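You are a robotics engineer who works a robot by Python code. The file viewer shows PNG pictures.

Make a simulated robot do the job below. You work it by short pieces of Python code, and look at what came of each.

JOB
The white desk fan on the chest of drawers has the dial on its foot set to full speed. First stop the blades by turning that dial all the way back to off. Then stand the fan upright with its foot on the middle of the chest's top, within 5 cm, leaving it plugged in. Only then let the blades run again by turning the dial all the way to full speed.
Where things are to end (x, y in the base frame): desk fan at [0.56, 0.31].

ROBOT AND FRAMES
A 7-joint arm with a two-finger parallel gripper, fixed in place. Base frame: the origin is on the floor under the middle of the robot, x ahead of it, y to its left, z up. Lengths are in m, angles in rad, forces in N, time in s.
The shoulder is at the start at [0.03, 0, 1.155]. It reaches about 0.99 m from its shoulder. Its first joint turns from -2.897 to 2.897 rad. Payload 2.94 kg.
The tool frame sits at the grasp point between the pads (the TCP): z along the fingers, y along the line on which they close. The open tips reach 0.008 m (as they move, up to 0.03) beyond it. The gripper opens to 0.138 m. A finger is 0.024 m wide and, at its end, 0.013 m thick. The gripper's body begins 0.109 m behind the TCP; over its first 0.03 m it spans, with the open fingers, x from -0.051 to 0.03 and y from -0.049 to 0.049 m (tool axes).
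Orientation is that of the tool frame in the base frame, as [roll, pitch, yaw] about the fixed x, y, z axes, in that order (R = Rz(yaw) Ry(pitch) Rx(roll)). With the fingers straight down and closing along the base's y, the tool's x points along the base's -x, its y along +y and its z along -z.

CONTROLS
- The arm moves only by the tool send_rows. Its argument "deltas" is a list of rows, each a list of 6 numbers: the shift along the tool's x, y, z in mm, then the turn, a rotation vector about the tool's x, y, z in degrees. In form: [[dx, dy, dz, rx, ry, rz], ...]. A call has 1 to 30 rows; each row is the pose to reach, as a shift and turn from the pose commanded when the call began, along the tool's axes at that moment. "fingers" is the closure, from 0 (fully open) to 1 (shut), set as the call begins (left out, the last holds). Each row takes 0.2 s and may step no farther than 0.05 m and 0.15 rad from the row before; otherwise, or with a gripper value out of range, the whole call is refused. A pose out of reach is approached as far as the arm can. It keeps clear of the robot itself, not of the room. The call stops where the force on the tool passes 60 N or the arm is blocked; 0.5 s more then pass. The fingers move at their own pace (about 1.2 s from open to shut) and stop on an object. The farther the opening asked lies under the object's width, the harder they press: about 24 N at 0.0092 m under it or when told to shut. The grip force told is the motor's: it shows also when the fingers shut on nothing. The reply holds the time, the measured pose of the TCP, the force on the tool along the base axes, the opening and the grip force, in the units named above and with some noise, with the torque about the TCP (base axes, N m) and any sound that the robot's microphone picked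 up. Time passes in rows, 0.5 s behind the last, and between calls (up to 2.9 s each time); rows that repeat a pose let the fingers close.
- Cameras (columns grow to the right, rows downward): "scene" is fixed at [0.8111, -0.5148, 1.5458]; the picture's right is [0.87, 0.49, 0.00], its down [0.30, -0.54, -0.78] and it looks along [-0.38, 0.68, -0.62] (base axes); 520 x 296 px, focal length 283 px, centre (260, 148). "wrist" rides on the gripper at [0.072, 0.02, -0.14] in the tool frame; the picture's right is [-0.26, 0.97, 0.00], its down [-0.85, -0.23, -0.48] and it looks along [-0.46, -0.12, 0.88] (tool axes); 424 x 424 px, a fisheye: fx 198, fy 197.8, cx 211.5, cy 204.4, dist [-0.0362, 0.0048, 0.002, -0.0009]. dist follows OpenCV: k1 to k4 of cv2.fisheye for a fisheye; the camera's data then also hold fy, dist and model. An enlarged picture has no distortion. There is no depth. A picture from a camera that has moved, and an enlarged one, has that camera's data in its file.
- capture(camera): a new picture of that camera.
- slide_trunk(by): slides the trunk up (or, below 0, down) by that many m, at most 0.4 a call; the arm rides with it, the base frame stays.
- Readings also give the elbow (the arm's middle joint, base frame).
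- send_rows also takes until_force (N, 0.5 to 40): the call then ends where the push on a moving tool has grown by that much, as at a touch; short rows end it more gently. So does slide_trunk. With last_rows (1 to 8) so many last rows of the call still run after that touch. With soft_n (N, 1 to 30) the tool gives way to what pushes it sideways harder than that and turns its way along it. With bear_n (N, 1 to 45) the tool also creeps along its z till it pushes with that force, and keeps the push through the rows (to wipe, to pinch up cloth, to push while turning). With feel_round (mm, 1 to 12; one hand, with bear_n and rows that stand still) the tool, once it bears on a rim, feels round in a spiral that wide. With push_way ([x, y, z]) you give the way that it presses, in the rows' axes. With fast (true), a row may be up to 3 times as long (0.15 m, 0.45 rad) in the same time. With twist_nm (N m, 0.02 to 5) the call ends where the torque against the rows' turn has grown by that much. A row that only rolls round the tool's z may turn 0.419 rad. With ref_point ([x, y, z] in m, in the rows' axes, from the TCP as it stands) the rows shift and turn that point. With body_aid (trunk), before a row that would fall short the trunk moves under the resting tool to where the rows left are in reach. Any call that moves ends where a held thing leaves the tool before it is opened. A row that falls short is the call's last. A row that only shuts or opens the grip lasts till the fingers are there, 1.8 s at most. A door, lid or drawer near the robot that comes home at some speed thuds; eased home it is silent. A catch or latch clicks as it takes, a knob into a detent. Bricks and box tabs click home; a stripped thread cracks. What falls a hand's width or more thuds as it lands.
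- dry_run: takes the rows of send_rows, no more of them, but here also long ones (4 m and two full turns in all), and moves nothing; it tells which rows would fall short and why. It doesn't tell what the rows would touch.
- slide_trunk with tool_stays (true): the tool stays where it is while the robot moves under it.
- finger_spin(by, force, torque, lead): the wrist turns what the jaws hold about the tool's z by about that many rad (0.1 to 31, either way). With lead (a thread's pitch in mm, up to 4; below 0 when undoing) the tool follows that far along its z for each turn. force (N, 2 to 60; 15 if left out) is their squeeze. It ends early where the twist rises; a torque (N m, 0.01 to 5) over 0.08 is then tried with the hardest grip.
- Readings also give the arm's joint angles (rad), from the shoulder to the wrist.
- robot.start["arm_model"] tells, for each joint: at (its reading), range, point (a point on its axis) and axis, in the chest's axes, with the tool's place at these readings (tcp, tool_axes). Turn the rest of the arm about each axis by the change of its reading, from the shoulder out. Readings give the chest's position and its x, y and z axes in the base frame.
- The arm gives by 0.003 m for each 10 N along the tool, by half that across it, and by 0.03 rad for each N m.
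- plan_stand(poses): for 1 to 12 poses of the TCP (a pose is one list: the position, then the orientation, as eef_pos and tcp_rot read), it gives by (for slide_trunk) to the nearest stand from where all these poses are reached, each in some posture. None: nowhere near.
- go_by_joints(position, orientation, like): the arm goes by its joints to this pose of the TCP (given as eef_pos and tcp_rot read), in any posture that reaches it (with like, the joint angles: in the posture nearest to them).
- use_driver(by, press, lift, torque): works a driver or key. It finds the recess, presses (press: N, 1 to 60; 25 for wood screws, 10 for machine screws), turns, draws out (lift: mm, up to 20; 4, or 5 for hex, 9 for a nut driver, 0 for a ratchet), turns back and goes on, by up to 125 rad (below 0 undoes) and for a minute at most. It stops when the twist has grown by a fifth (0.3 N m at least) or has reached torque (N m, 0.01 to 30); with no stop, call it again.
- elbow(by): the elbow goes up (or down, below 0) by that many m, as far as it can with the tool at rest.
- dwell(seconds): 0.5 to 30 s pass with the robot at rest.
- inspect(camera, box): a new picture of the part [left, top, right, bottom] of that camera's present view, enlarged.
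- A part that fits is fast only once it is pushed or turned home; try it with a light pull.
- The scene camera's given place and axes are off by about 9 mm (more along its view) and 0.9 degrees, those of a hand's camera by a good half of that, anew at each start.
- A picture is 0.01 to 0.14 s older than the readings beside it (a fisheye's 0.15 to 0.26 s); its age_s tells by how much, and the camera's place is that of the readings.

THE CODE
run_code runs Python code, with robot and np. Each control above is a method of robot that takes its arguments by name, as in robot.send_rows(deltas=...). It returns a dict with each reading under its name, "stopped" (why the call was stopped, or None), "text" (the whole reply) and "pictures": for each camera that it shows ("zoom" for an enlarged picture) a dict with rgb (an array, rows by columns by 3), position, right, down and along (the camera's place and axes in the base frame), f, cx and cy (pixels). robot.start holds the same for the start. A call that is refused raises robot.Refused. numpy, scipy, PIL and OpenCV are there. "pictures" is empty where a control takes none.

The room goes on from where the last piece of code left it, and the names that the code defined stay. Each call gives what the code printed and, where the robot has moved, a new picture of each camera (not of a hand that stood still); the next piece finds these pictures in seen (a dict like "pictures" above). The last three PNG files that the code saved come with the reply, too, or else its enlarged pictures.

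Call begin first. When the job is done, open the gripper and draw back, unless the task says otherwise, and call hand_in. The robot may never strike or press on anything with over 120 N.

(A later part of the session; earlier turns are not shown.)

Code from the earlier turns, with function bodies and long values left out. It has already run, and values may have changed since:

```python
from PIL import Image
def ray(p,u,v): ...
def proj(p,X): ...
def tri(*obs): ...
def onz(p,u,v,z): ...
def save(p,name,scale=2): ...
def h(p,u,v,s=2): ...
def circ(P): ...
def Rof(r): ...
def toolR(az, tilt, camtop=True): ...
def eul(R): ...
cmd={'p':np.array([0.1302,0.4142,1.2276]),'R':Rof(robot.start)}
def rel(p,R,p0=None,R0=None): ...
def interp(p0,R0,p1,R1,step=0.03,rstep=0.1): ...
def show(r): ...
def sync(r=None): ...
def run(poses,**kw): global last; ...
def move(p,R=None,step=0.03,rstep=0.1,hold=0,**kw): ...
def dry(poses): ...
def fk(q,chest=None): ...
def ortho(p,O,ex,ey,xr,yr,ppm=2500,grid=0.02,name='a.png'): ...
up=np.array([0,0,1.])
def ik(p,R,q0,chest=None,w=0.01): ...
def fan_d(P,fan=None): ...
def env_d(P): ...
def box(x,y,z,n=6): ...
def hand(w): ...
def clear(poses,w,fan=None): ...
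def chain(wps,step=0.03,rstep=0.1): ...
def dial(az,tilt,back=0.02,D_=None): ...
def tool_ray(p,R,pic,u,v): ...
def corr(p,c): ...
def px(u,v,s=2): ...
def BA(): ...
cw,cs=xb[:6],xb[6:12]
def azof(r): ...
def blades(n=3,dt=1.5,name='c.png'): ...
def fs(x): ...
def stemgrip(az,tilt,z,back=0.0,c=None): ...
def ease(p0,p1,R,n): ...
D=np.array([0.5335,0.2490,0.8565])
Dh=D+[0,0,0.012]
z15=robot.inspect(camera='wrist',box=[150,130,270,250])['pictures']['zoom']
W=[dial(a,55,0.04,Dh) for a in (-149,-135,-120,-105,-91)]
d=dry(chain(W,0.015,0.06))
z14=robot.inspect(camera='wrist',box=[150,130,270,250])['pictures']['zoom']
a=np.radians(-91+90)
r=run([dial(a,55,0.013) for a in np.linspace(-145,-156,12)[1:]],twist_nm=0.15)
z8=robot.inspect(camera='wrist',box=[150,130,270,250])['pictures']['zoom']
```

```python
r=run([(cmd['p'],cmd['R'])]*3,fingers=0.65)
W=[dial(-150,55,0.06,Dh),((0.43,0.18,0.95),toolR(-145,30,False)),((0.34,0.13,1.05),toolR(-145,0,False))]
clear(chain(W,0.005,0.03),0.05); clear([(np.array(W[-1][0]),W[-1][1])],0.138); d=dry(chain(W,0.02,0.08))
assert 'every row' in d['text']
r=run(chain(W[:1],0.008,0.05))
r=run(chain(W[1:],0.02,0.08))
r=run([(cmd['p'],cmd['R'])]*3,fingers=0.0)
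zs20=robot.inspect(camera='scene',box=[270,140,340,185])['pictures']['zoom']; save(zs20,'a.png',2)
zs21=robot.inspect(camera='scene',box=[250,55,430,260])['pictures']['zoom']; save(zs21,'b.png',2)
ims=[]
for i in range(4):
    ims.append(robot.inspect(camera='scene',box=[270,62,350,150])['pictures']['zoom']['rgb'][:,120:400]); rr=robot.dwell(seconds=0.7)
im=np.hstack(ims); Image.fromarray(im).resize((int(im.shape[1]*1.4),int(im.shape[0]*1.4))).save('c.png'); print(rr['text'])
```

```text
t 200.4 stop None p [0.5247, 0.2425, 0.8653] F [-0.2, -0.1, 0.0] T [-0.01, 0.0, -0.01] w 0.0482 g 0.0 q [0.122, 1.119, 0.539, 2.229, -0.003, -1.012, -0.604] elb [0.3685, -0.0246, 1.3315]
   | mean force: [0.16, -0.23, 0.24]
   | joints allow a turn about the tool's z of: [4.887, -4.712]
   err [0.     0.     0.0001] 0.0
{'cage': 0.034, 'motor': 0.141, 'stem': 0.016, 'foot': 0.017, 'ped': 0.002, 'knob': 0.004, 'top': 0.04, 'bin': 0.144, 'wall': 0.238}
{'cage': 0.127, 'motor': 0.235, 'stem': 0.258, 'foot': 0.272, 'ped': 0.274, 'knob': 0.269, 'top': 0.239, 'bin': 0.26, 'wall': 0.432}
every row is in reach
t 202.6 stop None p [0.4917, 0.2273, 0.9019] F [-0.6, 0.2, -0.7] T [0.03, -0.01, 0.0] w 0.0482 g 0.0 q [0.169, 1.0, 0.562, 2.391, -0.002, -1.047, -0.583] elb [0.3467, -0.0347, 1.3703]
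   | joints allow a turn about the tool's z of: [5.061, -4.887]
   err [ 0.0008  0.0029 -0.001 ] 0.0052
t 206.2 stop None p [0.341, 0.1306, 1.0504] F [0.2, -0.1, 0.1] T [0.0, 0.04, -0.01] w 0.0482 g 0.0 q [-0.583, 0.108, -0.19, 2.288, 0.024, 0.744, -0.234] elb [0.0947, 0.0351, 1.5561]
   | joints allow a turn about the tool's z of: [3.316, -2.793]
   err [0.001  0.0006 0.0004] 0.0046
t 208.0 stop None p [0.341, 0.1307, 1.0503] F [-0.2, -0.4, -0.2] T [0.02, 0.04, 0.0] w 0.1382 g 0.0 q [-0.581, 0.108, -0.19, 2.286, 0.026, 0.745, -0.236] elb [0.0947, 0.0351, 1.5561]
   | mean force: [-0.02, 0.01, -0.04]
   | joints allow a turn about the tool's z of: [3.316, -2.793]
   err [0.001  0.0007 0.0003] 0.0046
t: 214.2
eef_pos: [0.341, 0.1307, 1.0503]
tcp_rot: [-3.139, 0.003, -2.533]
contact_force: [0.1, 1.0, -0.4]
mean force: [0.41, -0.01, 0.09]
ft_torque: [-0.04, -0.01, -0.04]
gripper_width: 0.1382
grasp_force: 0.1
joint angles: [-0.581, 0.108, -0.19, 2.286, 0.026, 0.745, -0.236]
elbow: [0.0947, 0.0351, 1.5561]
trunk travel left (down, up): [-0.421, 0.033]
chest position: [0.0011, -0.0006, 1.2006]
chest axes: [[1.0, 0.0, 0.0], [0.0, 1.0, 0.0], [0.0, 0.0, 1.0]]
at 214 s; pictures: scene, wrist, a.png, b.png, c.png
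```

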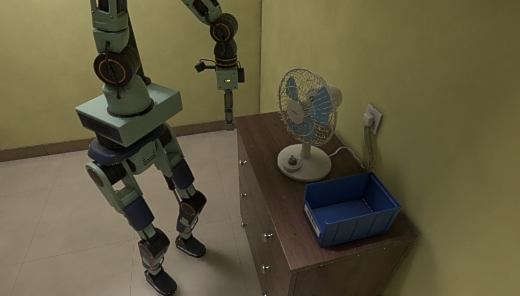

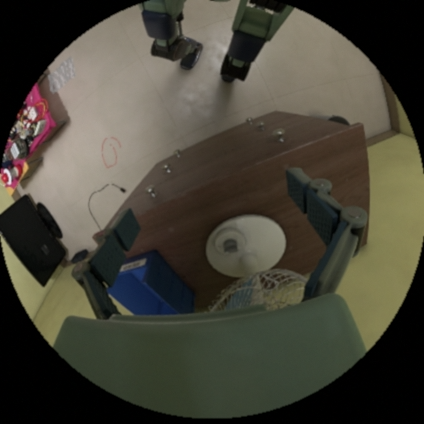

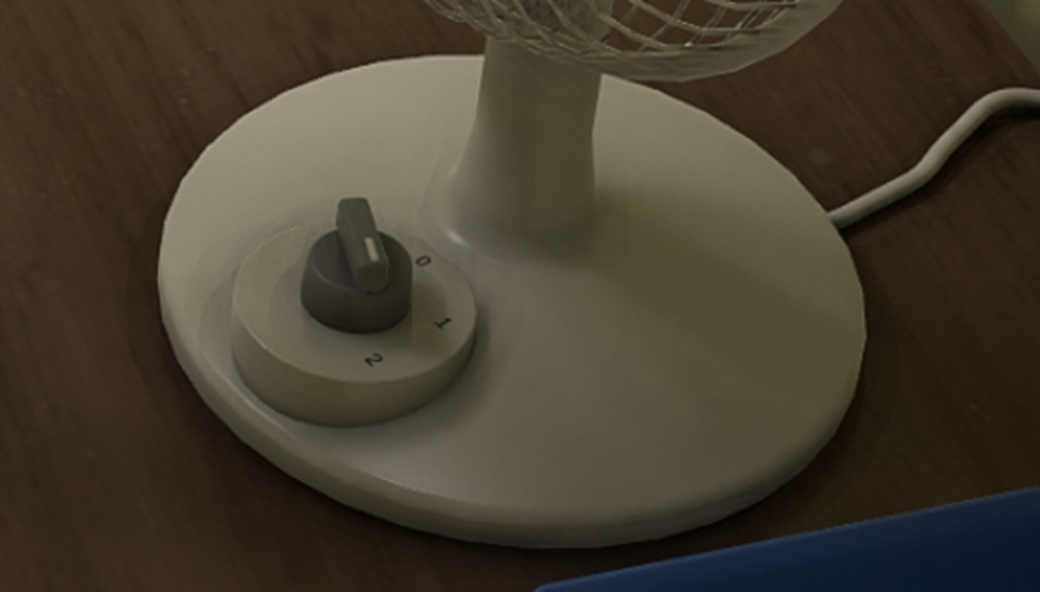

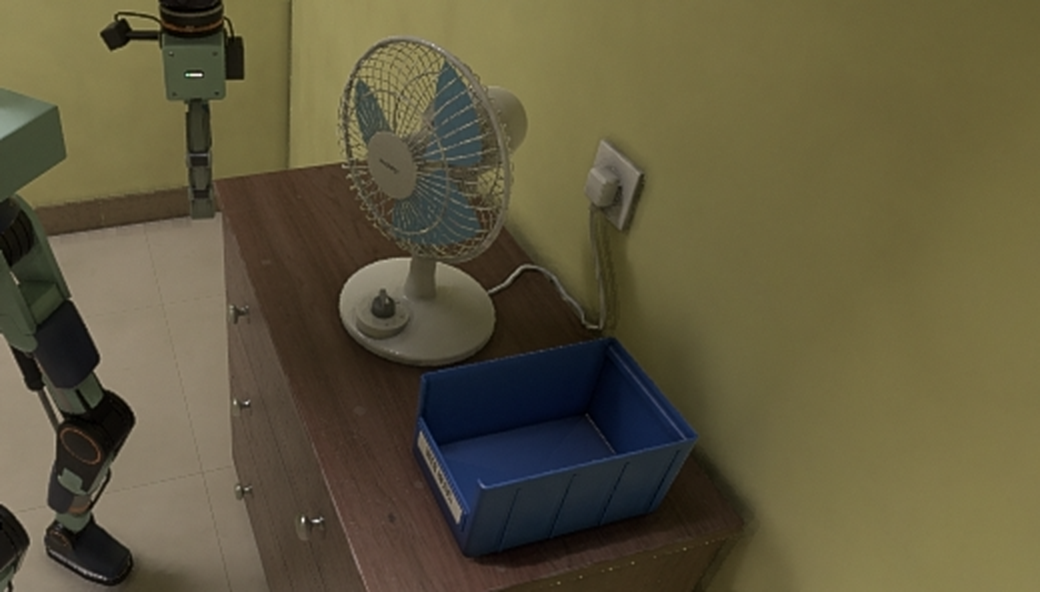

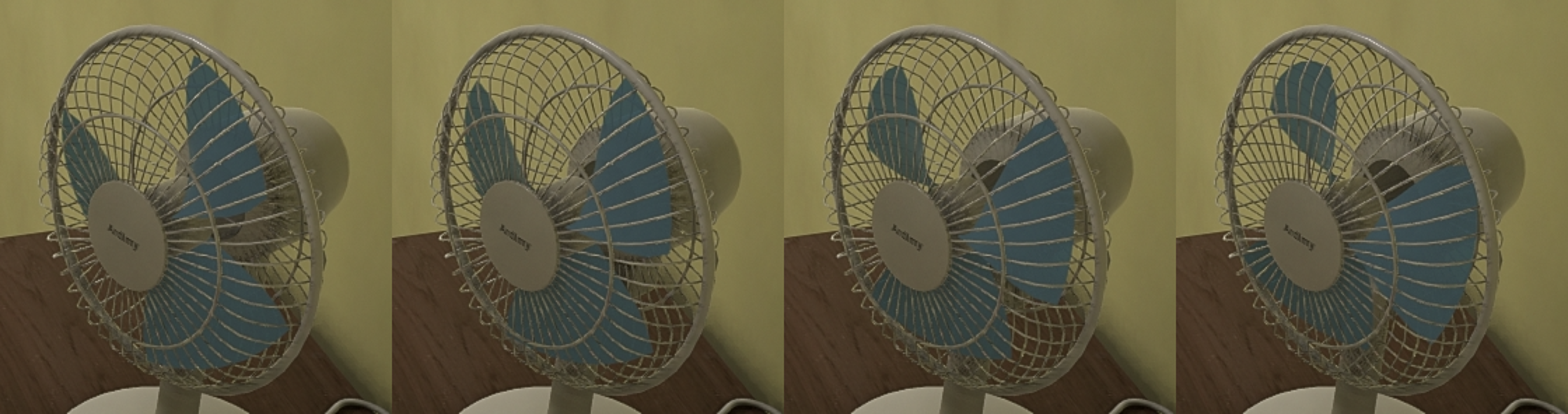

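Request:
hand_in()

```text
Handed in.
```

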